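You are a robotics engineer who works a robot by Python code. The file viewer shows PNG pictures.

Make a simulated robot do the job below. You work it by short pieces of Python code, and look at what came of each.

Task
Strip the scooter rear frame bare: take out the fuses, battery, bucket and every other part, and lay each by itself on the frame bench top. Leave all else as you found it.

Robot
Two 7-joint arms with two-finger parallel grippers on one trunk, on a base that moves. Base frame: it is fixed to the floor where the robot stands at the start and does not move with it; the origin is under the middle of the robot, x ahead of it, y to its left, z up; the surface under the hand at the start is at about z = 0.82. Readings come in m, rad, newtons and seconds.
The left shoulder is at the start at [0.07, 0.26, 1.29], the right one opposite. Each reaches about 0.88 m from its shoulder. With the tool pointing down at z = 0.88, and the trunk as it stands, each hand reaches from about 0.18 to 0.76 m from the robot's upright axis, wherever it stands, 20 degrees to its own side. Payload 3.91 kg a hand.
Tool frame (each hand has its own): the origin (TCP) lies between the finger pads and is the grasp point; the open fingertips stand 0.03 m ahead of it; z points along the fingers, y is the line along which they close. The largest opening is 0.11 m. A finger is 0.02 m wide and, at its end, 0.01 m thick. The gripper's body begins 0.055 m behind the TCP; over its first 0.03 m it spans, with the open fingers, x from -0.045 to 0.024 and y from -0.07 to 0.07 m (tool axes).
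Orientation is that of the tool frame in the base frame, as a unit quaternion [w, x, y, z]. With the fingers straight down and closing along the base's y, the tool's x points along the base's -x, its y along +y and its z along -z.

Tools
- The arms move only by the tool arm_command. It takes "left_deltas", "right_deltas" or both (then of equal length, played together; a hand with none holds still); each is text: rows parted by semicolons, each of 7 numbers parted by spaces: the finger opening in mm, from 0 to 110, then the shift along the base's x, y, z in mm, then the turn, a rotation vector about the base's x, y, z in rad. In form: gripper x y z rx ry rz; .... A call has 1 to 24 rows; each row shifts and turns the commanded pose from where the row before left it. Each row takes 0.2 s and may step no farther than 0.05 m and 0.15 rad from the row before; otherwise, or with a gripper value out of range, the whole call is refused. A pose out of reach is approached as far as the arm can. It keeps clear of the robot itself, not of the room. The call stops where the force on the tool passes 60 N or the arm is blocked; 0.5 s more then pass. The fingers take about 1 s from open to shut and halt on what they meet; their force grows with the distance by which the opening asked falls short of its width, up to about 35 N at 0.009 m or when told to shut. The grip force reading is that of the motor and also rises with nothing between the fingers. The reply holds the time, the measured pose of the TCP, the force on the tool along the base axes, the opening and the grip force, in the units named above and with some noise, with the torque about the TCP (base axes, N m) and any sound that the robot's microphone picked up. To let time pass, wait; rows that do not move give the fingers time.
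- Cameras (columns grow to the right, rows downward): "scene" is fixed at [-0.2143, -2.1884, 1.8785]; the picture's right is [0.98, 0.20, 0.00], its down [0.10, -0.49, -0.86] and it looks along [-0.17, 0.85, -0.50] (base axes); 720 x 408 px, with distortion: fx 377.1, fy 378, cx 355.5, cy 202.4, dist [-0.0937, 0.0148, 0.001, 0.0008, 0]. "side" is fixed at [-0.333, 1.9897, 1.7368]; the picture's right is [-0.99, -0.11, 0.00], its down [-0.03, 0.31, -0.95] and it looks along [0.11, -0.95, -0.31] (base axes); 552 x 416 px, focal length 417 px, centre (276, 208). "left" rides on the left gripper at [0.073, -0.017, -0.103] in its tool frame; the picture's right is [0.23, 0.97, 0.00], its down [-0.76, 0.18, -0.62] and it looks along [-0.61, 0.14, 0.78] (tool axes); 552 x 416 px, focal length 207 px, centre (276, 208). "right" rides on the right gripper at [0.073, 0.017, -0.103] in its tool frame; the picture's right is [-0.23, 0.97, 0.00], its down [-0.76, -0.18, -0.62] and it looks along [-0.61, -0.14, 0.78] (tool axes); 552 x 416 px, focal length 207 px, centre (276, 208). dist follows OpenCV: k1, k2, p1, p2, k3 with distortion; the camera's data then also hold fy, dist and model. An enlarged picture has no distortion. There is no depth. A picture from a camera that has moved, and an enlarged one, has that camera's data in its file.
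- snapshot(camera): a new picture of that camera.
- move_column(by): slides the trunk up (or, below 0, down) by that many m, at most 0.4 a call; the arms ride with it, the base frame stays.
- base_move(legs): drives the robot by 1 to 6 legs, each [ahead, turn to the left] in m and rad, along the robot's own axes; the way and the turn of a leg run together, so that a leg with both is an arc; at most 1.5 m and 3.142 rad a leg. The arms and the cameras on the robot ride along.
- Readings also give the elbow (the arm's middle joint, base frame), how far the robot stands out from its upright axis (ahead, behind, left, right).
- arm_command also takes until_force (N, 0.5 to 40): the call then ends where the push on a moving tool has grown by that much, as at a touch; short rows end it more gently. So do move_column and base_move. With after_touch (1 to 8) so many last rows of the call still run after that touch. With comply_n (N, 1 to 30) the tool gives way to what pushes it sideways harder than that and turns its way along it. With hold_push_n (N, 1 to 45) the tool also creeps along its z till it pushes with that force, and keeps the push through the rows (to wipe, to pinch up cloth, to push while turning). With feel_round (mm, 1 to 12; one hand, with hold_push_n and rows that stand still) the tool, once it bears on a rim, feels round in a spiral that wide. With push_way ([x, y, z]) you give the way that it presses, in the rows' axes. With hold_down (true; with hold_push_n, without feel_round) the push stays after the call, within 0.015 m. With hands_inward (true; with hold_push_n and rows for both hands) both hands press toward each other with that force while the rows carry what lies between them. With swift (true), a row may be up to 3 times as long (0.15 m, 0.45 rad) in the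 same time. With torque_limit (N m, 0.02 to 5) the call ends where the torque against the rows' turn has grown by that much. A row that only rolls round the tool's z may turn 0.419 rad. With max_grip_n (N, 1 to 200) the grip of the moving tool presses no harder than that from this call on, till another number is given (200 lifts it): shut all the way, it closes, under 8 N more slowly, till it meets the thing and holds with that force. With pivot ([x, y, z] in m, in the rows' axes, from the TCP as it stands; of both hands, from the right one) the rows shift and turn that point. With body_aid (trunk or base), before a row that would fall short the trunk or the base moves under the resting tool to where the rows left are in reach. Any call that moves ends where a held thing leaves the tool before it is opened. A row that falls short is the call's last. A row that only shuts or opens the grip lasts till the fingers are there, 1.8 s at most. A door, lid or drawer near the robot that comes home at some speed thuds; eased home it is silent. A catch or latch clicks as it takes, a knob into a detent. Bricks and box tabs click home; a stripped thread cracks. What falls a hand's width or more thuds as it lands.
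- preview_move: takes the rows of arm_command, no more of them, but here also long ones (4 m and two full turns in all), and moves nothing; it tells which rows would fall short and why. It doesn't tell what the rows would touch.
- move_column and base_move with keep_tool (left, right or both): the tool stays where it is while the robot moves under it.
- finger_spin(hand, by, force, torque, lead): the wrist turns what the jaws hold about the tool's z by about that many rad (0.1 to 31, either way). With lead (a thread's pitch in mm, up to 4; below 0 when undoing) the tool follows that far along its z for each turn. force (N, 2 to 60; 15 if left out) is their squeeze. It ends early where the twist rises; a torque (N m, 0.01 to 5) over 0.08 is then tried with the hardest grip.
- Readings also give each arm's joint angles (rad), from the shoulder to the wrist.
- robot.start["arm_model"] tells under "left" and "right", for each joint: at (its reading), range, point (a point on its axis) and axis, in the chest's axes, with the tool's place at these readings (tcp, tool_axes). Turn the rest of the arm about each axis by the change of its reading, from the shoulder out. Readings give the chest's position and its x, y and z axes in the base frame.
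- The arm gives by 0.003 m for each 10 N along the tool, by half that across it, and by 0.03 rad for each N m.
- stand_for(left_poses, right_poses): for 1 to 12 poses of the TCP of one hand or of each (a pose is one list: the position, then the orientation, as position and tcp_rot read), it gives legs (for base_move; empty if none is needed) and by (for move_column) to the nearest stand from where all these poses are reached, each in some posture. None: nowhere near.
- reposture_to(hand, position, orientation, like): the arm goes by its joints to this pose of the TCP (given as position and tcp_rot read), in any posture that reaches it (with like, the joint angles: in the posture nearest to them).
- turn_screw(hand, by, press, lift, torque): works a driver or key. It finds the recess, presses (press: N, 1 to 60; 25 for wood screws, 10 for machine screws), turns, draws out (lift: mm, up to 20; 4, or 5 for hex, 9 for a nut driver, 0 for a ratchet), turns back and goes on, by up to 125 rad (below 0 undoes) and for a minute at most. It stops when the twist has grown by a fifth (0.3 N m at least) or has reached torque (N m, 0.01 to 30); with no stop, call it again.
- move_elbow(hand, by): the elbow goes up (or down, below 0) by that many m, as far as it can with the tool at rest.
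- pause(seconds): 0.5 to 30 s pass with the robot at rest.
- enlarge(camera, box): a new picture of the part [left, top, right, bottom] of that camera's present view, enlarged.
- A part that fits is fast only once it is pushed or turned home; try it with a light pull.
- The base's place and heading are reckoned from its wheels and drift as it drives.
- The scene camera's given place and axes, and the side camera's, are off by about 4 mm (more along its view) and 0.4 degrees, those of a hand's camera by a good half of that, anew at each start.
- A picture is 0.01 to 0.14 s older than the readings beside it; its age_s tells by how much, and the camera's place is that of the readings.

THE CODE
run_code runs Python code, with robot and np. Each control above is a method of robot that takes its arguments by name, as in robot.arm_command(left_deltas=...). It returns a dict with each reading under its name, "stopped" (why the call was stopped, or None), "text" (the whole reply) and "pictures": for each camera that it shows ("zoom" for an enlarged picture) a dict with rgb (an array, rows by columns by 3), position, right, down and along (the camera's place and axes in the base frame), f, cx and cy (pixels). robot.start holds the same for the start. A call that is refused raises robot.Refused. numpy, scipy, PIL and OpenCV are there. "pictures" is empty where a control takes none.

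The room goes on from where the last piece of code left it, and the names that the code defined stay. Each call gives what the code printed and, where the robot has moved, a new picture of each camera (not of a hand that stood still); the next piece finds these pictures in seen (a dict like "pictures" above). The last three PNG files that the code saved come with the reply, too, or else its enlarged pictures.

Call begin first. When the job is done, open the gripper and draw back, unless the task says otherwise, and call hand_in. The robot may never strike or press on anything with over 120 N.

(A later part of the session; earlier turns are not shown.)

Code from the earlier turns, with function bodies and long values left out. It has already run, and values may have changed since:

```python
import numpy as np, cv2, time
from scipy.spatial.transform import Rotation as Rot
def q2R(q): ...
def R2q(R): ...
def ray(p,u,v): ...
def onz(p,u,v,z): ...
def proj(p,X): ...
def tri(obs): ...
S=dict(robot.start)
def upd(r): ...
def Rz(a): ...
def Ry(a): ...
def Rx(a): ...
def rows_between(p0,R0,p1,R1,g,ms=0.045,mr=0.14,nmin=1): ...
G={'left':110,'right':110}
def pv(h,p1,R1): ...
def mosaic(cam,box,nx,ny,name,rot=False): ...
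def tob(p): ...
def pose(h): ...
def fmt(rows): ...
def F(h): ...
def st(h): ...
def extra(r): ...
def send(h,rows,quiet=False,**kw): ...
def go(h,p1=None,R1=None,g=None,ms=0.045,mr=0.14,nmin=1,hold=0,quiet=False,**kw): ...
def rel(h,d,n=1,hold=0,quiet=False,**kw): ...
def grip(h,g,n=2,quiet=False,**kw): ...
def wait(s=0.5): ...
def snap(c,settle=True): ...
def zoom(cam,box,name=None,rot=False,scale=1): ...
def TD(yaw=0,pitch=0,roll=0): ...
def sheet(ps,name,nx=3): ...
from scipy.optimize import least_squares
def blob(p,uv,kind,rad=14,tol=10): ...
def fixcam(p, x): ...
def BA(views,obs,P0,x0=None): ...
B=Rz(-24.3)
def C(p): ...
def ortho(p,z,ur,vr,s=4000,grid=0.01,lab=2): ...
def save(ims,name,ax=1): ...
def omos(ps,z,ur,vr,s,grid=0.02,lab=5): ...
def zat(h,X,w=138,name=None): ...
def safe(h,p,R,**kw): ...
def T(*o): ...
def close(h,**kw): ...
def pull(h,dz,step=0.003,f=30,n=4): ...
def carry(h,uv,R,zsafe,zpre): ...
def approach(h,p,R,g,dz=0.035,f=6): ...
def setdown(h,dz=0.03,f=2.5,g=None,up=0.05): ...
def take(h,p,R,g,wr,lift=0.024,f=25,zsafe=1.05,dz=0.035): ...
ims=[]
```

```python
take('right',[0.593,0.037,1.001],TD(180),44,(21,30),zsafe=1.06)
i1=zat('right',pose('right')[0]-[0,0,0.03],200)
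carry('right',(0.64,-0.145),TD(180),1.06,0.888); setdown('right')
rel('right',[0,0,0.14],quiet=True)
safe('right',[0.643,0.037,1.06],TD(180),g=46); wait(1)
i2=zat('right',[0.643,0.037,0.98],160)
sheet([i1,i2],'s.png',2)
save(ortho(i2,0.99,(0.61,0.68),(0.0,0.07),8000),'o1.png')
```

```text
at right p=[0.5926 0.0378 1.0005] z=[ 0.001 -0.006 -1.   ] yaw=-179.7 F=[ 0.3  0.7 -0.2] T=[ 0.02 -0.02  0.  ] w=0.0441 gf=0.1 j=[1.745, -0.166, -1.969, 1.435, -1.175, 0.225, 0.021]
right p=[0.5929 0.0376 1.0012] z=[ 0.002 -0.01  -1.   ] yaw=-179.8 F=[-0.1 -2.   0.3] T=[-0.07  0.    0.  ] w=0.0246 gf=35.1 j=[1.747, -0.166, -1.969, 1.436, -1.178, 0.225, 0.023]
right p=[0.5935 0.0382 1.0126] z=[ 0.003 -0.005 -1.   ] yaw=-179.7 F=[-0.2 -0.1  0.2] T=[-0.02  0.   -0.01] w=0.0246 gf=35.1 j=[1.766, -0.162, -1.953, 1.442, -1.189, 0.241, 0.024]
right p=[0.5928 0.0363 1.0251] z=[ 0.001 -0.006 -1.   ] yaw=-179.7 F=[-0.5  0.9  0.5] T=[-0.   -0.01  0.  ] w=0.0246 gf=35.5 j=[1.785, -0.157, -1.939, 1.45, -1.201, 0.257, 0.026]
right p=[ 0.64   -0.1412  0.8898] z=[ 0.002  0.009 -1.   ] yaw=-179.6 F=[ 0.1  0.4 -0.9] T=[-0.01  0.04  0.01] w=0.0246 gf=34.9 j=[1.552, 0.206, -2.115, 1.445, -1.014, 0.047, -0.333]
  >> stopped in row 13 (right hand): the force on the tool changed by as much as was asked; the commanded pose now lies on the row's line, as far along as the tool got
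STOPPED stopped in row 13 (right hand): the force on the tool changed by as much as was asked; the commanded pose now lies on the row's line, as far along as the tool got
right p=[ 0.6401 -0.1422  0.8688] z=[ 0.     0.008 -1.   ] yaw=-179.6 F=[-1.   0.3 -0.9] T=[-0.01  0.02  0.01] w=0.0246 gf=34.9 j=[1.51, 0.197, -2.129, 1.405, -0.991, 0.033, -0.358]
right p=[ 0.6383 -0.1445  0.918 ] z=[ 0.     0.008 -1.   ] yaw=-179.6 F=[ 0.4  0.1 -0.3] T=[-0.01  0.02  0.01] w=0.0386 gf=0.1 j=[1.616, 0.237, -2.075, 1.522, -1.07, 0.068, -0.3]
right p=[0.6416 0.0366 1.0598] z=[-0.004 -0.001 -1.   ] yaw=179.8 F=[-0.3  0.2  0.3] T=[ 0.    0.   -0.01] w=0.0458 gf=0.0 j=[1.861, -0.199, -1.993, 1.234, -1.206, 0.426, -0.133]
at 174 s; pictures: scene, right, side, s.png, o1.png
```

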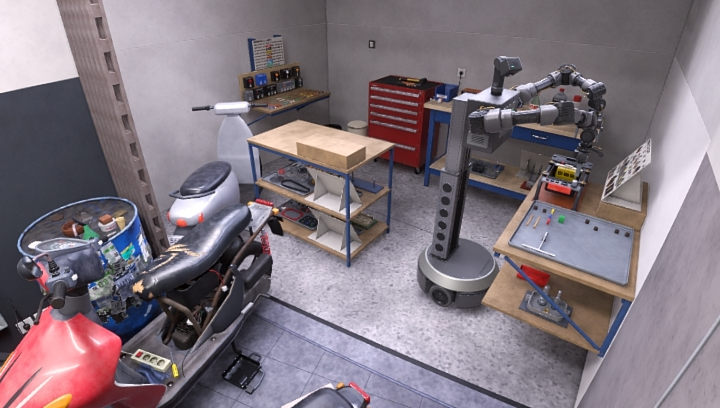

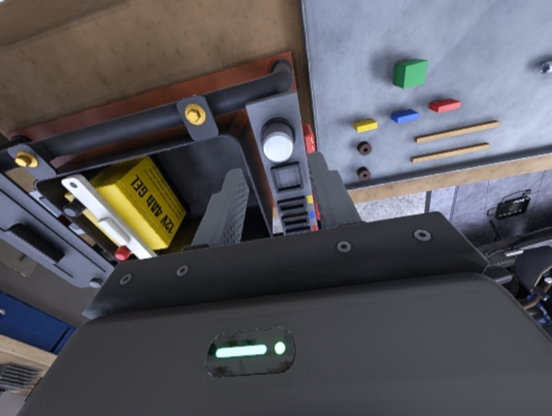

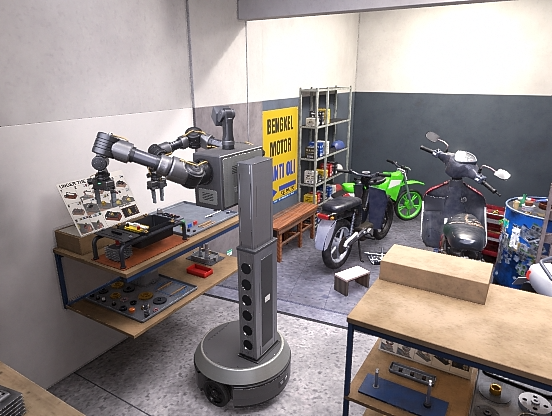

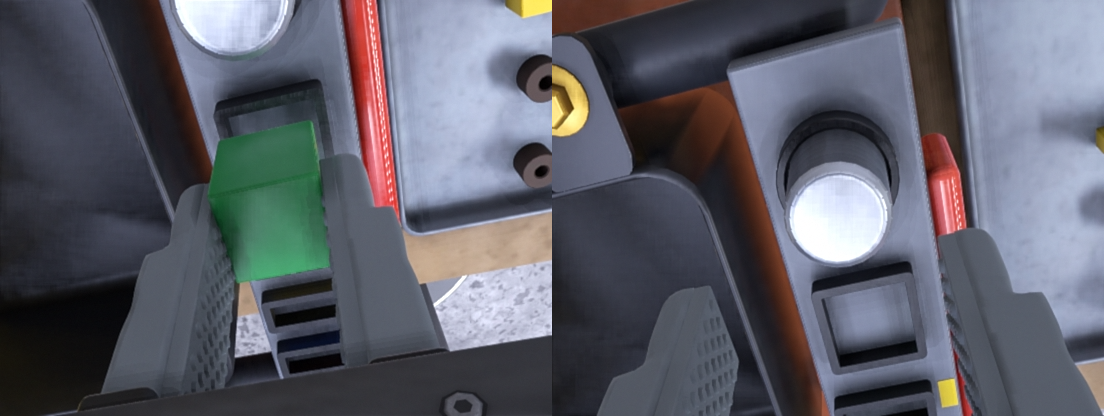

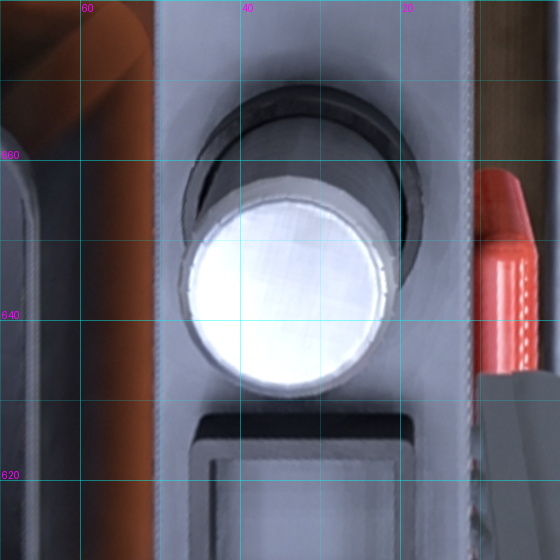

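```python
take('right',[0.6435,0.0355,1.001],TD(180),46,(21,30),zsafe=1.06)
carry('right',(0.64,-0.09),TD(180),1.06,0.888); setdown('right')
rel('right',[0,0,0.14],quiet=True)
for p,R in [([0.577,0.265,1.06],TD(90)),([0.577,0.265,1.06],TD(180)),([0.577,0.265,1.0],TD(90)),([0.535,0.288,1.0],TD(90)),([0.62,0.288,1.0],TD(90)),([0.577,0.2,1.06],TD(90))]:
    print(pv('right',p,R))
```

```text
at right p=[0.6433 0.0365 1.0007] z=[ 0.003  0.003 -1.   ] yaw=179.8 F=[0.7 0.3 0.1] T=[-0.02  0.    0.  ] w=0.0458 gf=0.0 j=[1.751, -0.208, -2.04, 1.201, -1.148, 0.34, -0.141]
right p=[0.6432 0.0363 1.001 ] z=[ 0.004  0.001 -1.   ] yaw=179.9 F=[0.1 0.7 0.8] T=[ 0.02 -0.01 -0.02] w=0.0267 gf=34.4 j=[1.751, -0.208, -2.04, 1.203, -1.148, 0.339, -0.14]
right p=[0.6432 0.0369 1.0123] z=[ 0.002  0.    -1.   ] yaw=179.9 F=[ 0.3  0.3 -0.8] T=[ 0.01 -0.02 -0.01] w=0.0267 gf=35.4 j=[1.77, -0.204, -2.026, 1.213, -1.162, 0.351, -0.138]
right p=[0.6426 0.0365 1.0252] z=[ 0.004  0.001 -1.   ] yaw=179.9 F=[ 0.1 -0.9 -0.8] T=[-0.03 -0.01 -0.04] w=0.0267 gf=34.8 j=[1.792, -0.199, -2.012, 1.222, -1.176, 0.365, -0.136]
right p=[ 0.642  -0.0898  0.8909] z=[-0.002  0.002 -1.   ] yaw=-179.7 F=[ 0.2 -0.8 -0.7] T=[-0.01 -0.02  0.01] w=0.0267 gf=34.5 j=[1.576, 0.072, -2.136, 1.381, -1.014, 0.11, -0.255]
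  >> stopped in row 14 (right hand): the force on the tool changed by as much as was asked; the commanded pose now lies on the row's line, as far along as the tool got
STOPPED stopped in row 14 (right hand): the force on the tool changed by as much as was asked; the commanded pose now lies on the row's line, as far along as the tool got
right p=[ 0.6398 -0.0899  0.8679] z=[-0.002  0.002 -1.   ] yaw=-179.8 F=[0.1 0.3 0.6] T=[-0.03 -0.03  0.01] w=0.0267 gf=35.0 j=[1.546, 0.054, -2.183, 1.349, -0.963, 0.106, -0.255]
right p=[ 0.6409 -0.0898  0.9182] z=[-0.002  0.002 -1.   ] yaw=-179.8 F=[-0.3 -0.8 -0.3] T=[-0.02  0.01 -0.03] w=0.0406 gf=0.2 j=[1.637, 0.084, -2.131, 1.44, -1.025, 0.136, -0.216]
right hand would fall short: row 4, 5, 6 (row 4: joint 2, 5 at its end (1 is at the shoulder); short by 0.019 m and 0.07 rad; no clear posture reaches the last pose from here; it does with the tool turned by [0.471, -0.209, 0.0] rad about the base axes; with body_aid the robot looks for a place from which the rows are in reach)
right hand would fall short: row 3, 4 (row 3: joint 2, 5 at its end (1 is at the shoulder); short by 0.05 m and 0.0 rad; no clear posture reaches the last pose from here; it does with the tool turned by [0.471, -0.209, 0.0] rad about the base axes; with body_aid the robot looks for a place from which the rows are in reach)
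right hand would fall short: row 4, 5, 6 (row 4: joint 2, 5 at its end (1 is at the shoulder); short by 0.02 m and 0.087 rad; no clear posture reaches the last pose from here; it does with the tool turned by [0.471, -0.209, 0.0] rad about the base axes; with body_aid the robot looks for a place from which the rows are in reach)
right hand would fall short: row 4, 5, 6 (row 4: joint 2, 5 at its end (1 is at the shoulder); short by 0.027 m and 0.105 rad; no clear posture reaches the last pose from here; with body_aid the robot looks for a place from which the rows are in reach)
right hand would fall short: row 4, 5, 6 (row 4: joint 2 at its end (1 is at the shoulder); short by 0.05 m and 0.209 rad; no clear posture reaches the last pose from here; with body_aid the robot looks for a place from which the rows are in reach)
right hand would fall short: row 5, 6 (row 5: joint 2, 5 at its end (1 is at the shoulder); short by 0.019 m and 0.105 rad; no clear posture reaches the last pose from here; it does with the tool turned by [0.244, -0.105, 0.0] rad about the base axes; with body_aid the robot looks for a place from which the rows are in reach)
at 194 s; pictures: scene, right, side
```

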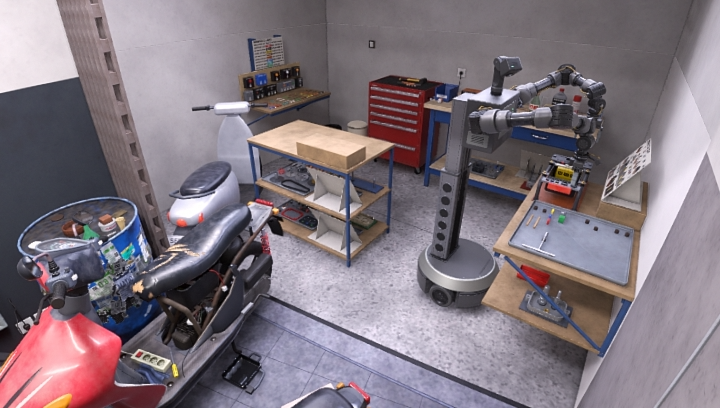

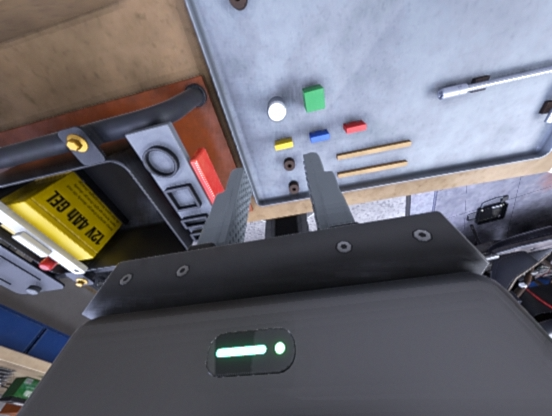

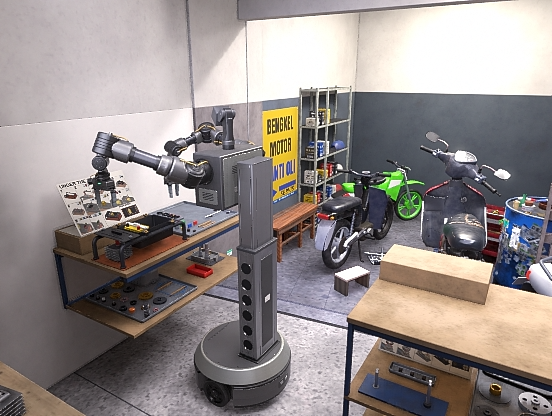

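```python
sc=tob(robot.start['pictures']['scene'])
for n,uv,z in [('bench2 L',(424,106),0.9),('bench2 R',(600,140),0.9),('bench2 foot',(426,186),0),('cart',(394,143),0.85),('cart2',(346,173),0.85),('chest',(420,172),0)]:
    print(n,onz(sc,*uv,z))
AM=robot.start['arm_model']
def fk(h,q):
    m=AM[h]; R=np.eye(3); t=np.zeros(3); el=None
    for i in range(7):
        a=np.array(m['axis'][i]); a=a/np.linalg.norm(a); c=np.array(m['point'][i])
        if i==3: el=R@c+t
        Ri=Rot.from_rotvec(a*(q[i]-m['at'][i])).as_matrix()
        t=t+R@(c-Ri@c); R=R@Ri
    return R@np.array(m['tcp'])+t, R@np.array(m['tool_axes']).T, el
def chest(): return B.T@np.array(S['chest position']), B.T@np.array(S['chest axes']).T
def ik(h,p,R,ch=None,q0=None,tries=1):
    cp,cR=ch if ch else chest()
    pc=cR.T@(np.array(p)-cp); Rc=cR.T@R
    lo,hi=np.array(AM[h]['range']).T; lo=lo+0.04;hi=hi-0.04
    q0=np.array(S[h+'_joint angles'] if q0 is None else q0)
    best=None; rng=np.random.default_rng(0)
    for k in range(tries):
        qs=np.clip(q0 if k==0 else q0+rng.normal(0,0.9,7),lo+1e-3,hi-1e-3)
        def res(q):
            a,b,_=fk(h,q); return np.concatenate([(a-pc)*10,Rot.from_matrix(b@Rc.T).as_rotvec(),0.003*(q-q0)])
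        s=least_squares(res,qs,bounds=(lo,hi),max_nfev=60)
        e=np.linalg.norm(s.fun[:6])
        if best is None or e<best[0]-1e-3: best=(e,s.x)
        if e<0.005: break
    return best[0],best[1],cR@fk(h,best[1])[2]+cp
cp,cR=chest(); a,b,el=fk('right',S['right_joint angles']); print(cR@a+cp,pose('right')[0],cp,np.degrees(np.arctan2(cR[1,0],cR[0,0])))
pts={'strap':([0.577,0.265,1.01],TD(180)),'capF':([0.62,0.288,1.0],TD(180)),'capN':([0.535,0.288,1.0],TD(180)),'pad':([0.577,0.265,0.9],TD(180)),'bNL':([0.473,0.294,0.99],TD(180)),'bFL':([0.68,0.294,0.99],TD(180)),'clipN':([0.473,0.39,0.99],TD(180)),'clipF':([0.68,0.39,0.99],TD(180)),'t1':([0.68,-0.265,0.86],TD(180)),'t2':([0.52,-0.45,0.86],TD(180)),'t3':([0.85,-0.215,0.86],TD(180)),'t4':([0.85,-0.405,0.93],TD(180))}
for hd in (20,30,40,50):
    print(hd,{n:round(ik('right',*v,ch=(cp,Rz(hd)))[0],3) for n,v in pts.items()})
```

```text
bench2 L [-0.7921  1.1017  0.9   ]
bench2 R [0.6924 1.1397 0.9   ]
bench2 foot [-0.7614  1.2612  0.    ]
cart [-0.601   0.2318  0.85  ]
cart2 [-0.5837 -0.3868  0.85  ]
chest [-0.9733  1.5342  0.    ]
[ 0.6406 -0.0891  1.0616] [ 0.6394 -0.0898  1.0614] [ 0.0982 -0.0002  1.2928] -0.8196986631392765
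20 {'strap': np.float64(0.0), 'capF': np.float64(0.079), 'capN': np.float64(0.018), 'pad': np.float64(0.0), 'bNL': np.float64(0.055), 'bFL': np.float64(0.176), 'clipN': np.float64(0.397), 'clipF': np.float64(0.522), 't1': np.float64(0.0), 't2': np.float64(0.0), 't3': np.float64(0.0), 't4': np.float64(0.0)}
30 {'strap': np.float64(0.0), 'capF': np.float64(0.0), 'capN': np.float64(0.0), 'pad': np.float64(0.0), 'bNL': np.float64(0.0), 'bFL': np.float64(0.0), 'clipN': np.float64(0.129), 'clipF': np.float64(0.231), 't1': np.float64(0.0), 't2': np.float64(0.0), 't3': np.float64(0.0), 't4': np.float64(0.0)}
40 {'strap': np.float64(0.0), 'capF': np.float64(0.0), 'capN': np.float64(0.0), 'pad': np.float64(0.0), 'bNL': np.float64(0.0), 'bFL': np.float64(0.0), 'clipN': np.float64(0.0), 'clipF': np.float64(0.046), 't1': np.float64(0.0), 't2': np.float64(0.0), 't3': np.float64(0.0), 't4': np.float64(0.0)}
50 {'strap': np.float64(0.0), 'capF': np.float64(0.0), 'capN': np.float64(0.0), 'pad': np.float64(0.0), 'bNL': np.float64(0.0), 'bFL': np.float64(0.0), 'clipN': np.float64(0.0), 'clipF': np.float64(0.0), 't1': np.float64(0.0), 't2': np.float64(0.0), 't3': np.float64(0.0), 't4': np.float64(0.0)}
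at 194 s; pictures: none, as the robot has not moved
```

```python
safe('left',[0.50,0.36,1.16],TD(-90))
safe('right',[0.58,-0.15,1.10],TD(150))
r=upd(robot.base_move(legs=[[0,np.radians(31)]])); extra(r); print(r['robot x, y, heading'],r['stands out'])
wait(1); print(st('right'),st('left'))
safe('right',[0.577,0.24,1.08],TD(90),g=70); wait(1)
c1=zat('right',[0.577,0.265,0.97],230); c1f=snap('right',False)
safe('right',[0.54,0.265,1.08],TD(180),g=70); wait(1)
c2=zat('right',[0.56,0.265,0.97],230); c2f=snap('right',False)
sheet([c1,c2],'s.png',2)
```

```text
left p=[0.4995 0.361  1.1621] z=[ 0.003  0.005 -1.   ] yaw=-89.8 F=[-0.5  0.2  0. ] T=[-0.01 -0.    0.04] w=0.1102 gf=0.1 j=[2.424, 0.939, -2.218, 2.274, -1.33, 0.403, 1.241]
right p=[ 0.5801 -0.1511  1.0981] z=[-0.004  0.004 -1.   ] yaw=149.8 F=[-0.  -0.1  0.8] T=[ 0.    0.02 -0.05] w=0.0406 gf=0.0 j=[2.0, 0.344, -1.96, 1.934, -1.204, 0.297, 0.508]
[0.0919, -0.0384, 0.094] [0.565, 0.284, 0.627, 0.431]
right p=[0.5886 0.1149 1.0986] z=[ 0.001  0.006 -1.   ] yaw=-179.6 F=[-0.1 -0.4  0.3] T=[0.01 0.03 0.01] w=0.0406 gf=0.0 j=[2.0, 0.346, -1.957, 1.939, -1.204, 0.288, 0.511] left p=[0.2621 0.5145 1.1616] z=[-0.001  0.004 -1.   ] yaw=-59.5 F=[-0.1 -0.2  0.2] T=[-0.01 -0.03  0.  ] w=0.1102 gf=0.0 j=[2.423, 0.937, -2.217, 2.274, -1.33, 0.401, 1.244]
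right p=[0.5778 0.2409 1.079 ] z=[-0.001 -0.002 -1.   ] yaw=89.8 F=[-0.2 -0.4 -0.2] T=[-0.02 -0.03  0.03] w=0.0695 gf=0.1 j=[1.888, 0.021, -1.918, 1.484, -1.262, 0.347, 1.983]
right p=[0.5383 0.265  1.0807] z=[-0.003 -0.003 -1.   ] yaw=-179.8 F=[ 0.8 -0.3 -0.1] T=[0.   0.01 0.  ] w=0.0695 gf=0.0 j=[2.028, -0.115, -2.126, 1.536, -0.974, 0.478, 0.609]
at 208 s; pictures: scene, right, left, side, s.png
```

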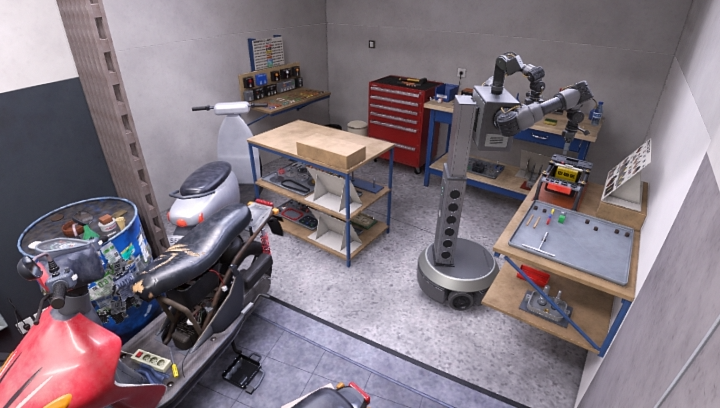

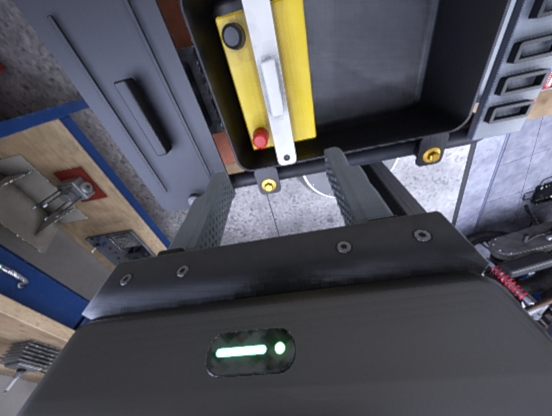

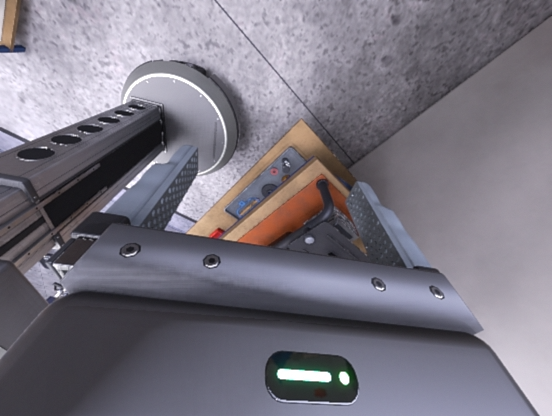

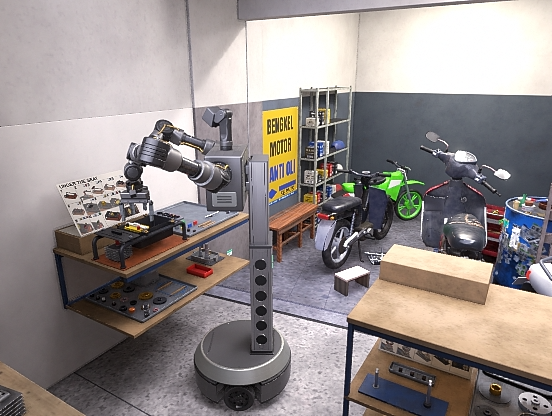

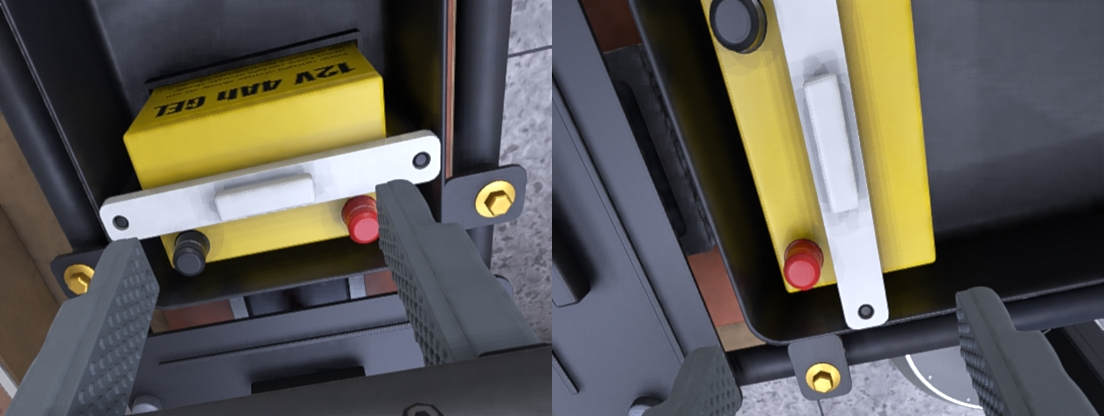

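```python
print('red cap');T((c1,365,227),(c2,251,271));print('black');T((c1,190,263),(c2,185,21));print('hole');T((c1,421,160),(c2,313,311))
print('knob');T((c1,314,182),(c2,305,207));T((c1,315,201),(c2,280,212));T((c1,217,199),(c2,282,74));T((c1,222,221),(c2,253,80))
print('batt');T((c1,383,80),(c2,383,261));print('bolt');T((c1,497,203),(c2,270,381))
save([ortho(p,0.975,(0.45,0.70),(0.2,0.33),4000) for p in (c1,c2)],'o1.png')
zoom('side',[120,200,180,245],'z1.png');
```

```text
red cap
[0.5388 0.2809 0.9756] [0.2 0.2]
black
[0.6227 0.2789 0.9786] [0.6 0.6]
hole
[0.5105 0.259  0.9664] [0.1 0.1]
knob
[0.5587 0.2532 0.9772] [0.8 0.8]
[0.5592 0.2631 0.9754] [0.2 0.2]
[0.6019 0.2521 0.975 ] [0.8 0.8]
[0.6025 0.2622 0.9763] [0.9 0.9]
batt
[0.5237 0.2238 0.9604] [0.7 0.7]
bolt
[0.4758 0.289  0.9642] [0. 0.]
at 208 s; pictures: o1.png, z1.png
```

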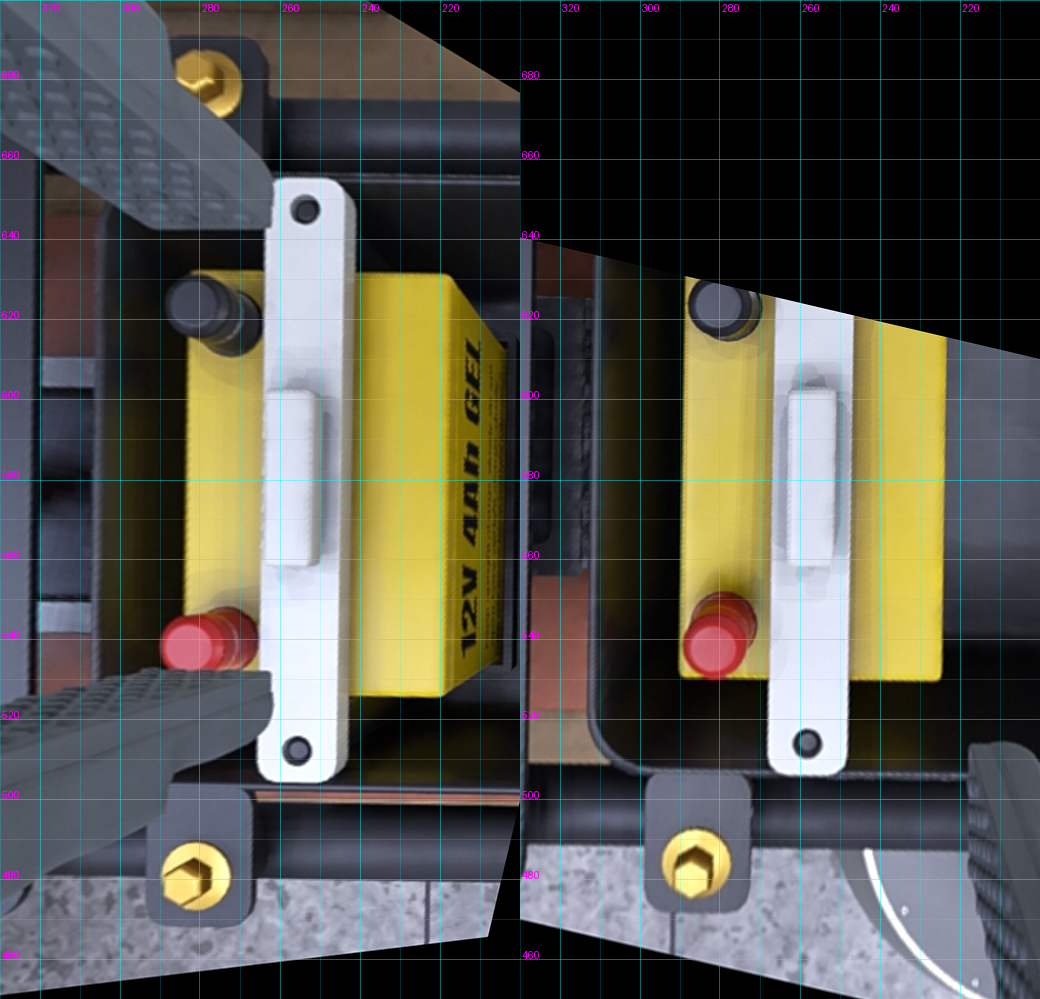

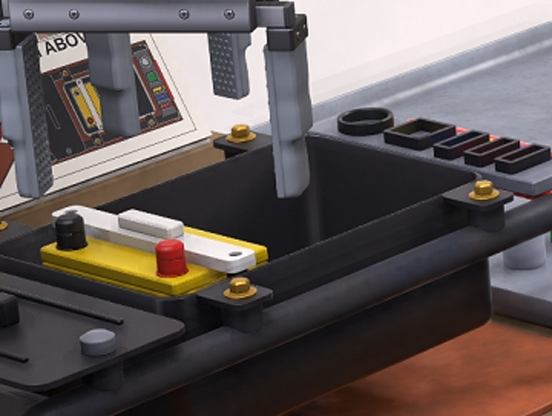

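```python
safe('right',[0.5805,0.2575,1.03],TD(179.3),g=34); wait(1)
go('right',[0.5805,0.2575,1.012],TD(179.3),hold=1); wait(0.5)
r=send('right',[[34,0,0,-1.5,0,0,0]]*18,until_force=2.5); wait(0.7); print(st('right'))
zb=pose('right')[0][2]
zat('right',[0.58,0.2575,0.97],138,'z1.png');
```

```text
right p=[0.58   0.2566 1.0327] z=[ 0.002  0.002 -1.   ] yaw=179.1 F=[ 0.4 -0.9 -0.2] T=[-0.01  0.   -0.01] w=0.0345 gf=0.0 j=[1.925, -0.091, -2.21, 1.445, -0.937, 0.426, 0.522]
right p=[0.5807 0.2586 1.0105] z=[-0.006 -0.001 -1.   ] yaw=179.6 F=[0.2 0.2 0. ] T=[ 0.06  0.02 -0.03] w=0.0345 gf=0.1 j=[1.881, -0.099, -2.227, 1.419, -0.925, 0.407, 0.503]
  >> stopped in row 14 (right hand): the force on the tool changed by as much as was asked; the commanded pose now lies on the row's line, as far along as the tool got
STOPPED stopped in row 14 (right hand): the force on the tool changed by as much as was asked; the commanded pose now lies on the row's line, as far along as the tool got
right p=[0.5824 0.2591 0.9912] z=[-0.006 -0.001 -1.   ] yaw=179.6 F=[ 0.1 -0.9 -0.1] T=[-0.02  0.02  0.02] w=0.0345 gf=0.1 j=[1.836, -0.098, -2.211, 1.396, -0.948, 0.374, 0.48]
right p=[0.5824 0.2591 0.9911] z=[-0.006 -0.001 -1.   ] yaw=179.6 F=[-0.8 -0.2  0.7] T=[ 0.01  0.03 -0.02] w=0.0345 gf=0.0 j=[1.836, -0.098, -2.211, 1.396, -0.948, 0.374, 0.48]
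at 216 s; pictures: scene, right, side, z1.png
```

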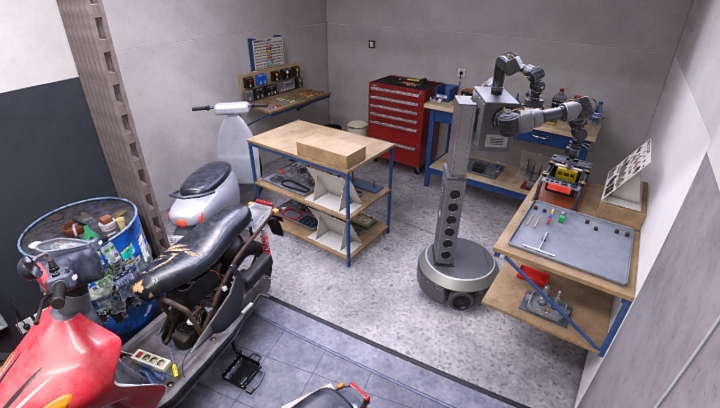

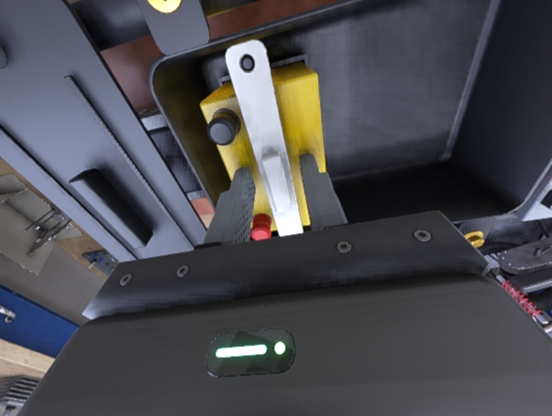

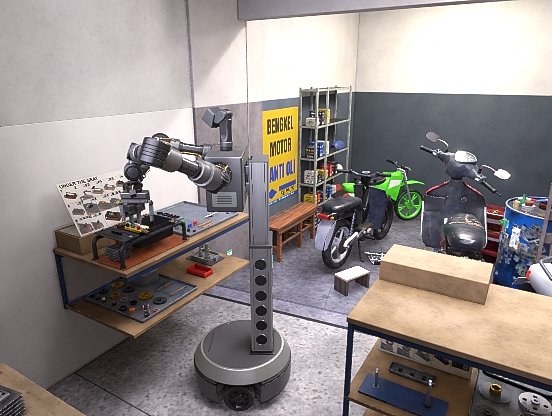

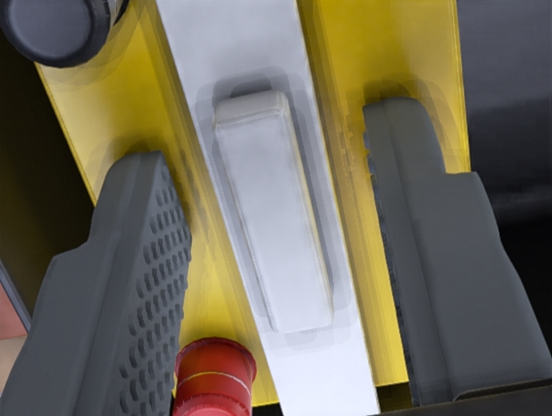

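```python
rel('right',[-0.001,-0.001,0.0012],hold=1)
close('right')
pull('right',0.024,step=0.002,f=20)
zat('right',[0.58,0.2575,0.99],276,'z1.png');
```

```text
right p=[0.5772 0.2572 0.9924] z=[-0.006 -0.001 -1.   ] yaw=179.6 F=[ 0.3 -0.5 -0.7] T=[-0.02  0.01  0.02] w=0.0344 gf=0.1 j=[1.84, -0.096, -2.206, 1.41, -0.949, 0.368, 0.489]
right p=[0.5795 0.2584 0.9931] z=[-0.006 -0.001 -1.   ] yaw=179.6 F=[-0.8 -0.2  0.6] T=[-0.   -0.02  0.03] w=0.0192 gf=34.8 j=[1.84, -0.096, -2.206, 1.41, -0.951, 0.37, 0.489]
right p=[0.5786 0.2578 1.0027] z=[-0.006 -0.001 -1.   ] yaw=179.6 F=[-0.1 -0.3  0.4] T=[0.   0.02 0.01] w=0.0192 gf=34.7 j=[1.855, -0.091, -2.197, 1.419, -0.958, 0.377, 0.49]
right p=[0.5792 0.2574 1.0099] z=[-0.006 -0.001 -1.   ] yaw=179.6 F=[ 0.  -1.1 -0.3] T=[-0.01 -0.02  0.01] w=0.0192 gf=35.1 j=[1.869, -0.089, -2.189, 1.421, -0.967, 0.389, 0.489]
right p=[0.5799 0.2579 1.0181] z=[-0.006 -0.001 -1.   ] yaw=179.6 F=[-0.2  0.  -0.3] T=[ 0.01  0.02 -0.03] w=0.0192 gf=34.6 j=[1.883, -0.084, -2.182, 1.428, -0.976, 0.4, 0.489]
at 222 s; pictures: scene, right, side, z1.png
```

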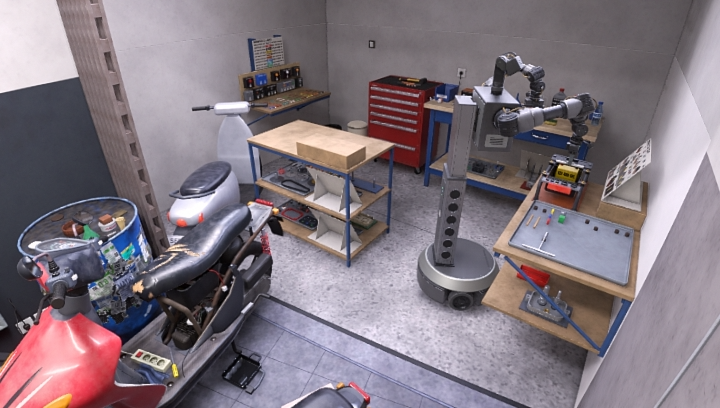

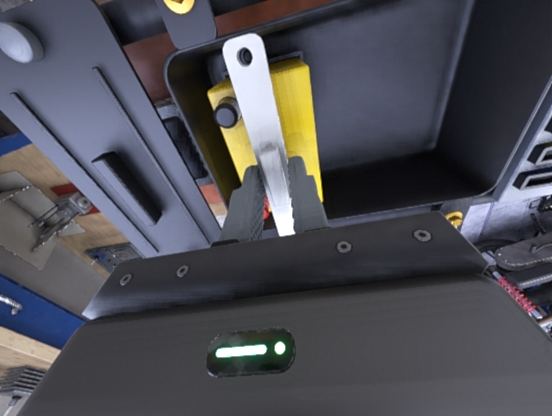

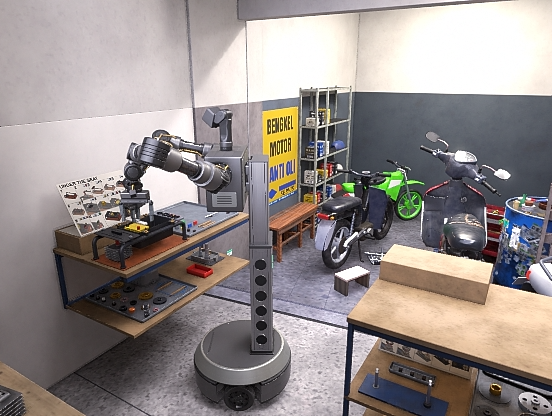

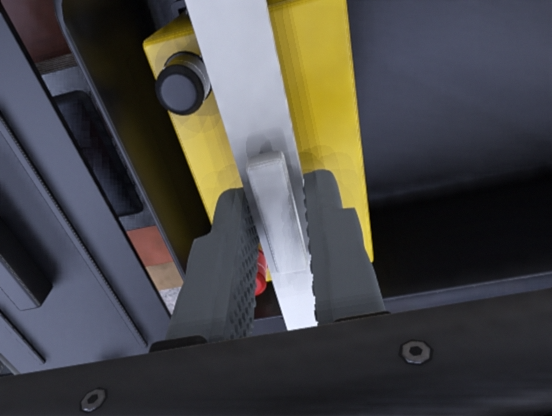

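```python
carry('right',(0.705,-0.125),TD(90),1.06,0.872); setdown('right')
s1=snap('right')
rel('right',[0,0,0.15],quiet=True)
safe('right',[0.539,0.281,1.05],TD(180),g=36); wait(1)
c3=zat('right',[0.539,0.281,0.97],138); 
save([s1['rgb'],c3['rgb']],'s.png')
save(ortho(c3,0.977,(0.51,0.57),(0.25,0.31),8000),'o1.png')
```

```text
right p=[ 0.7018 -0.1259  0.8733] z=[ 0.005 -0.003 -1.   ] yaw=89.8 F=[-0.7  0.4  0.3] T=[-0.03  0.01  0.  ] w=0.0192 gf=35.1 j=[1.548, 0.911, -2.131, 1.754, -1.005, -0.117, 1.333]
  >> stopped in row 11 (right hand): the force on the tool changed by as much as was asked; the commanded pose now lies on the row's line, as far along as the tool got
STOPPED stopped in row 11 (right hand): the force on the tool changed by as much as was asked; the commanded pose now lies on the row's line, as far along as the tool got
right p=[ 0.7028 -0.127   0.8564] z=[ 0.003 -0.002 -1.   ] yaw=89.8 F=[ 0.3  0.7 -0.5] T=[ 0.04 -0.01 -0.01] w=0.0192 gf=35.5 j=[1.508, 0.901, -2.129, 1.716, -0.972, -0.126, 1.309]
right p=[ 0.7025 -0.1279  0.9058] z=[ 0.004 -0.    -1.   ] yaw=89.8 F=[ 0.2  0.6 -0.1] T=[-0.    0.01 -0.01] w=0.033 gf=0.1 j=[1.611, 0.946, -2.093, 1.808, -1.087, -0.093, 1.354]
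right p=[0.538  0.282  1.0503] z=[ 0.003 -0.003 -1.   ] yaw=-179.9 F=[-0.1 -0.  -0.8] T=[ 0.01 -0.02  0.02] w=0.0361 gf=0.1 j=[1.89, -0.14, -2.016, 1.412, -1.138, 0.387, 0.51]
at 239 s; pictures: scene, right, side, s.png, o1.png
```

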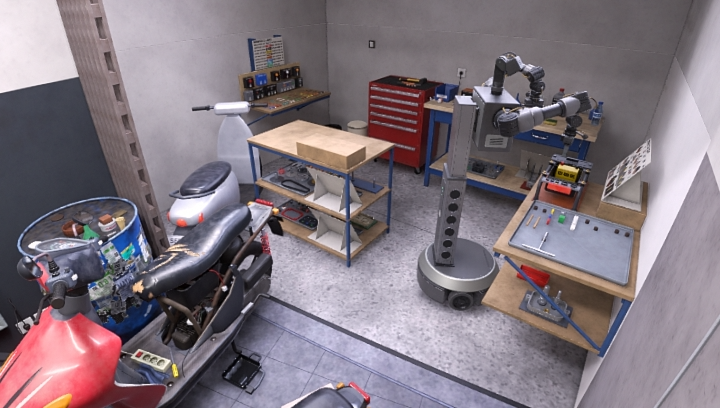

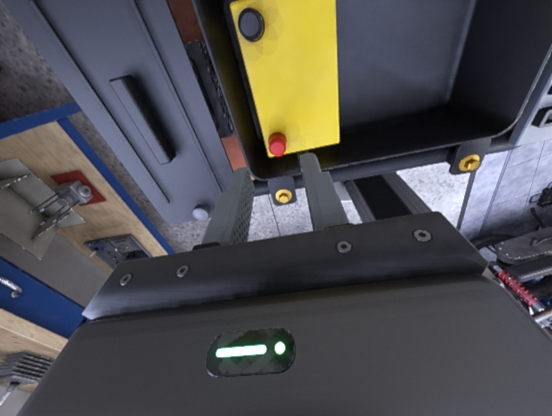

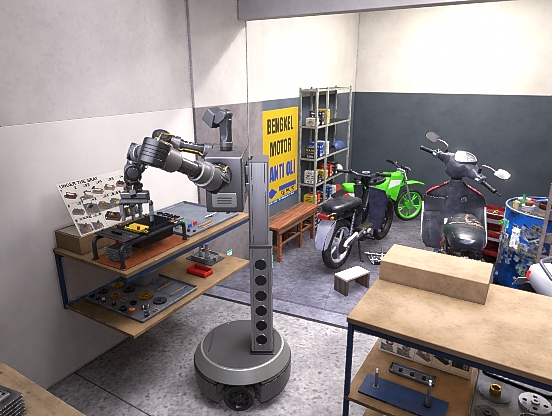

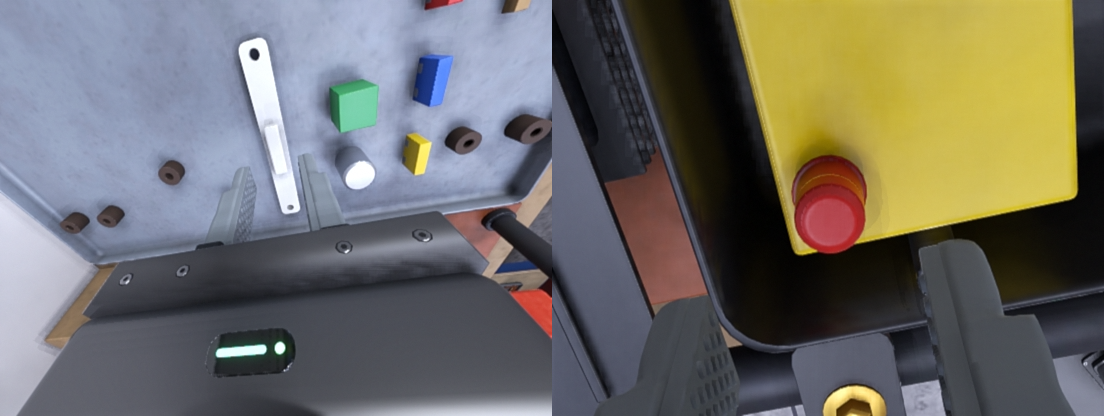

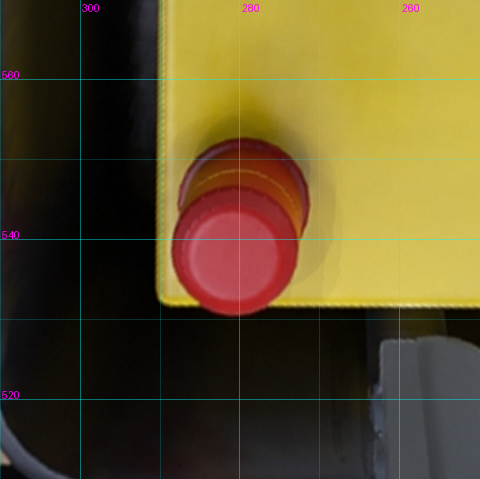

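```python
take('right',[0.6225,0.2795,0.9955],TD(180),32,(11,19),zsafe=1.05,f=20)
i1=zat('right',pose('right')[0]-[0,0,0.03],160)
carry('right',(0.64,-0.198),TD(180),1.05,0.874); setdown('right')
take('right',[0.538,0.281,0.9955],TD(180),32,(11,19),zsafe=1.05,f=20)
i2=zat('right',pose('right')[0]-[0,0,0.03],160)
carry('right',(0.585,-0.257),TD(180),1.05,0.874); setdown('right')
sheet([i1,i2],'s.png',2)
```

```text
at right p=[0.6224 0.2777 0.9932] z=[-0.002  0.002 -1.   ] yaw=-179.9 F=[0.3 0.3 0. ] T=[-0.01  0.03  0.04] w=0.0319 gf=0.0 j=[1.763, -0.127, -2.164, 1.129, -1.072, 0.429, 0.255]
right p=[0.6226 0.2788 0.9935] z=[-0.002  0.002 -1.   ] yaw=-179.9 F=[-0.4  2.4  0. ] T=[ 0.03 -0.02  0.  ] w=0.0148 gf=35.0 j=[1.763, -0.127, -2.164, 1.127, -1.072, 0.429, 0.255]
right p=[0.6221 0.2779 1.0068] z=[-0.002  0.002 -1.   ] yaw=-179.9 F=[-0.3 -0.1 -0.3] T=[-0.04  0.   -0.01] w=0.0148 gf=35.0 j=[1.785, -0.122, -2.154, 1.14, -1.086, 0.442, 0.255]
right p=[0.6229 0.2797 1.019 ] z=[-0.002 -0.    -1.   ] yaw=-179.9 F=[-0.4 -0.2  0.2] T=[-0.03 -0.03  0.01] w=0.0148 gf=35.1 j=[1.806, -0.122, -2.145, 1.141, -1.101, 0.457, 0.253]
right p=[ 0.6429 -0.1962  0.8776] z=[-0.     0.002 -1.   ] yaw=179.9 F=[-0.   0.5 -0.2] T=[ 0.03 -0.01 -0.04] w=0.0148 gf=35.3 j=[1.573, 1.14, -2.173, 2.009, -1.012, -0.241, -0.253]
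  >> stopped in row 14 (right hand): the force on the tool changed by as much as was asked; the commanded pose now lies on the row's line, as far along as the tool got
STOPPED stopped in row 14 (right hand): the force on the tool changed by as much as was asked; the commanded pose now lies on the row's line, as far along as the tool got
right p=[ 0.6409 -0.1966  0.8548] z=[-0.001  0.004 -1.   ] yaw=179.9 F=[-0.2  0.2  0. ] T=[0.03 0.01 0.  ] w=0.0148 gf=35.0 j=[1.504, 1.121, -2.175, 1.963, -0.953, -0.264, -0.284]
right p=[ 0.6418 -0.1979  0.9052] z=[-0.     0.002 -1.   ] yaw=179.9 F=[-0.2 -0.1 -0.9] T=[-0.   -0.01  0.01] w=0.0291 gf=0.0 j=[1.621, 1.171, -2.131, 2.061, -1.098, -0.215, -0.22]
at right p=[0.5377 0.2806 0.9947] z=[ 0.004 -0.001 -1.   ] yaw=179.9 F=[0.3 0.3 0.8] T=[-0.    0.03  0.01] w=0.0321 gf=0.0 j=[1.74, -0.131, -1.981, 1.374, -1.178, 0.243, 0.466]
right p=[0.5387 0.2803 0.9951] z=[ 0.004 -0.001 -1.   ] yaw=179.9 F=[0.5 0.9 0.8] T=[0.05 0.01 0.  ] w=0.0151 gf=35.2 j=[1.74, -0.129, -1.981, 1.374, -1.178, 0.243, 0.464]
right p=[0.5366 0.2811 1.0067] z=[ 0.004 -0.001 -1.   ] yaw=179.9 F=[-0.2  0.  -0.1] T=[ 0.02 -0.05 -0.02] w=0.0151 gf=35.3 j=[1.759, -0.127, -1.969, 1.377, -1.192, 0.26, 0.466]
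right p=[0.5367 0.281  1.0186] z=[ 0.004 -0.001 -1.   ] yaw=179.9 F=[ 0.2  0.4 -0.3] T=[-0.01  0.    0.03] w=0.0151 gf=35.1 j=[1.789, -0.127, -1.977, 1.391, -1.18, 0.286, 0.48]
Traceback (most recent call last):
  File "code35", line 7, in <module>
    carry('right',(0.585,-0.257),TD(180),1.05,0.874); setdown('right')
    ~~~~~^^^^^^^^^^^^^^^^^^^^^^^^^^^^^^^^^^^^^^^^^^^
  File "code23", line 5, in carry
    safe(h,[uv[0],uv[1],zsafe],R,quiet=True)
    ~~~~^^^^^^^^^^^^^^^^^^^^^^^^^^^^^^^^^^^^
  File "code18", line 8, in safe
    if 'every' not in t: raise Exception(t)
                         ^^^^^^^^^^^^^^^^^^
Exception: right hand would fall short: row 6 (row 6: joint 3, 5 at its end (1 is at the shoulder); short by 0.004 m and 0.0 rad; another posture of the arm reaches the last pose; with body_aid the robot looks for a place from which the rows are in reach)
at 276 s; pictures: scene, right, side, 384_zoom.png, 409_zoom.png
```

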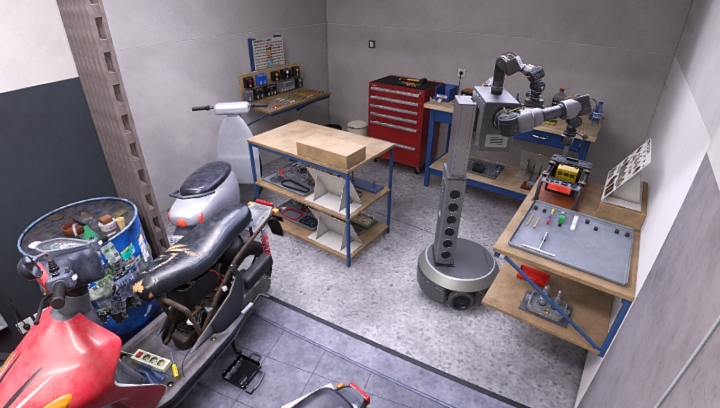

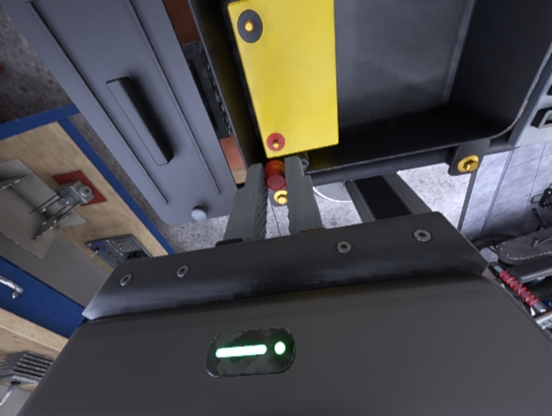

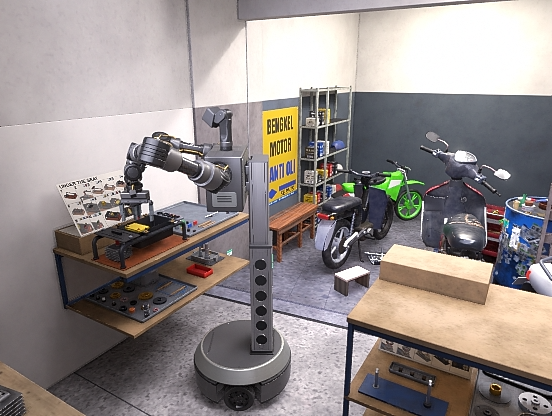

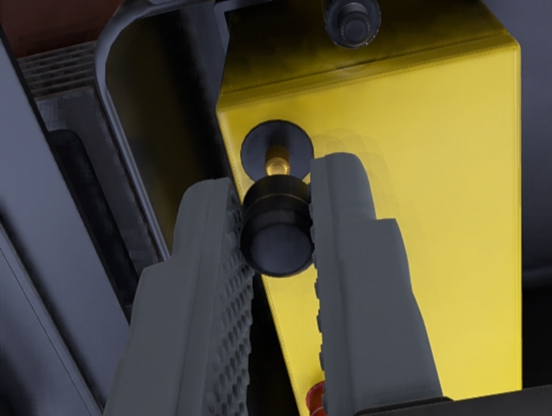

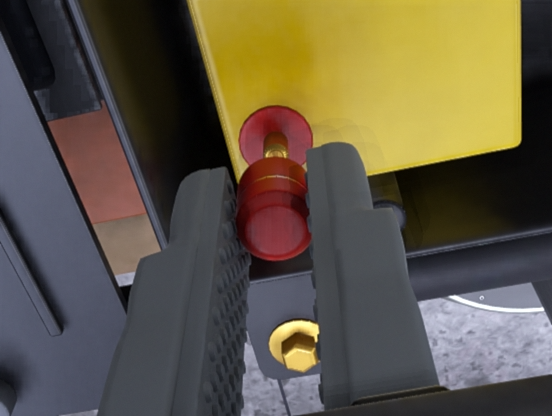

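```python
def carry2(h,uv,R,zsafe,zpre,zmid=0.97,via=(0.62,-0.13)):
    p,R0=pose(h)
    if p[2]<zsafe-0.002: go(h,[p[0],p[1],zsafe],R0,quiet=True)
    safe(h,[via[0],via[1],zsafe],R,quiet=True)
    safe(h,[uv[0],uv[1],zmid],R,quiet=True)
    safe(h,[uv[0],uv[1],zpre],R,hold=1)
carry2('right',(0.585,-0.257),TD(180),1.05,0.872); setdown('right')
s1=snap('right')
rel('right',[0,0,0.06],quiet=True)
safe('right',[0.62,-0.13,1.05],TD(180),g=100,quiet=True)
safe('right',[0.579,0.258,1.07],TD(180),g=100); wait(1)
c4=snap('right')
save([s1['rgb'],c4['rgb']],'s.png')
save([ortho(c4,z,(0.50,0.67),(0.19,0.33),4000) for z in (0.961,0.9)],'o1.png')
```

```text
right p=[ 0.5867 -0.2552  0.8705] z=[-0.002  0.002 -1.   ] yaw=-179.9 F=[ 0.  -0.1 -0.2] T=[0.03 0.01 0.  ] w=0.0151 gf=34.9 j=[1.55, 1.344, -2.203, 2.171, -1.011, -0.353, -0.328]
  >> stopped in row 10 (right hand): the force on the tool changed by as much as was asked; the commanded pose now lies on the row's line, as far along as the tool got
STOPPED stopped in row 10 (right hand): the force on the tool changed by as much as was asked; the commanded pose now lies on the row's line, as far along as the tool got
right p=[ 0.5855 -0.2541  0.8573] z=[-0.002  0.002 -1.   ] yaw=-179.9 F=[0.9 0.1 0.4] T=[-0.    0.05 -0.01] w=0.0151 gf=34.8 j=[1.525, 1.328, -2.218, 2.154, -0.972, -0.367, -0.337]
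right p=[ 0.5852 -0.2543  0.9047] z=[-0.004 -0.001 -1.   ] yaw=179.9 F=[-0.1  0.5 -1.5] T=[0.02 0.01 0.01] w=0.0289 gf=0.0 j=[1.702, 1.384, -2.218, 2.251, -1.141, -0.295, -0.257]
right p=[0.5801 0.2608 1.0713] z=[-0.002 -0.002 -1.   ] yaw=179.8 F=[-0.2  0.1 -0.1] T=[-0.02 -0.02  0.  ] w=0.1002 gf=0.1 j=[1.869, -0.044, -1.943, 1.368, -1.255, 0.37, 0.365]
at 297 s; pictures: scene, right, side, s.png, o1.png
```

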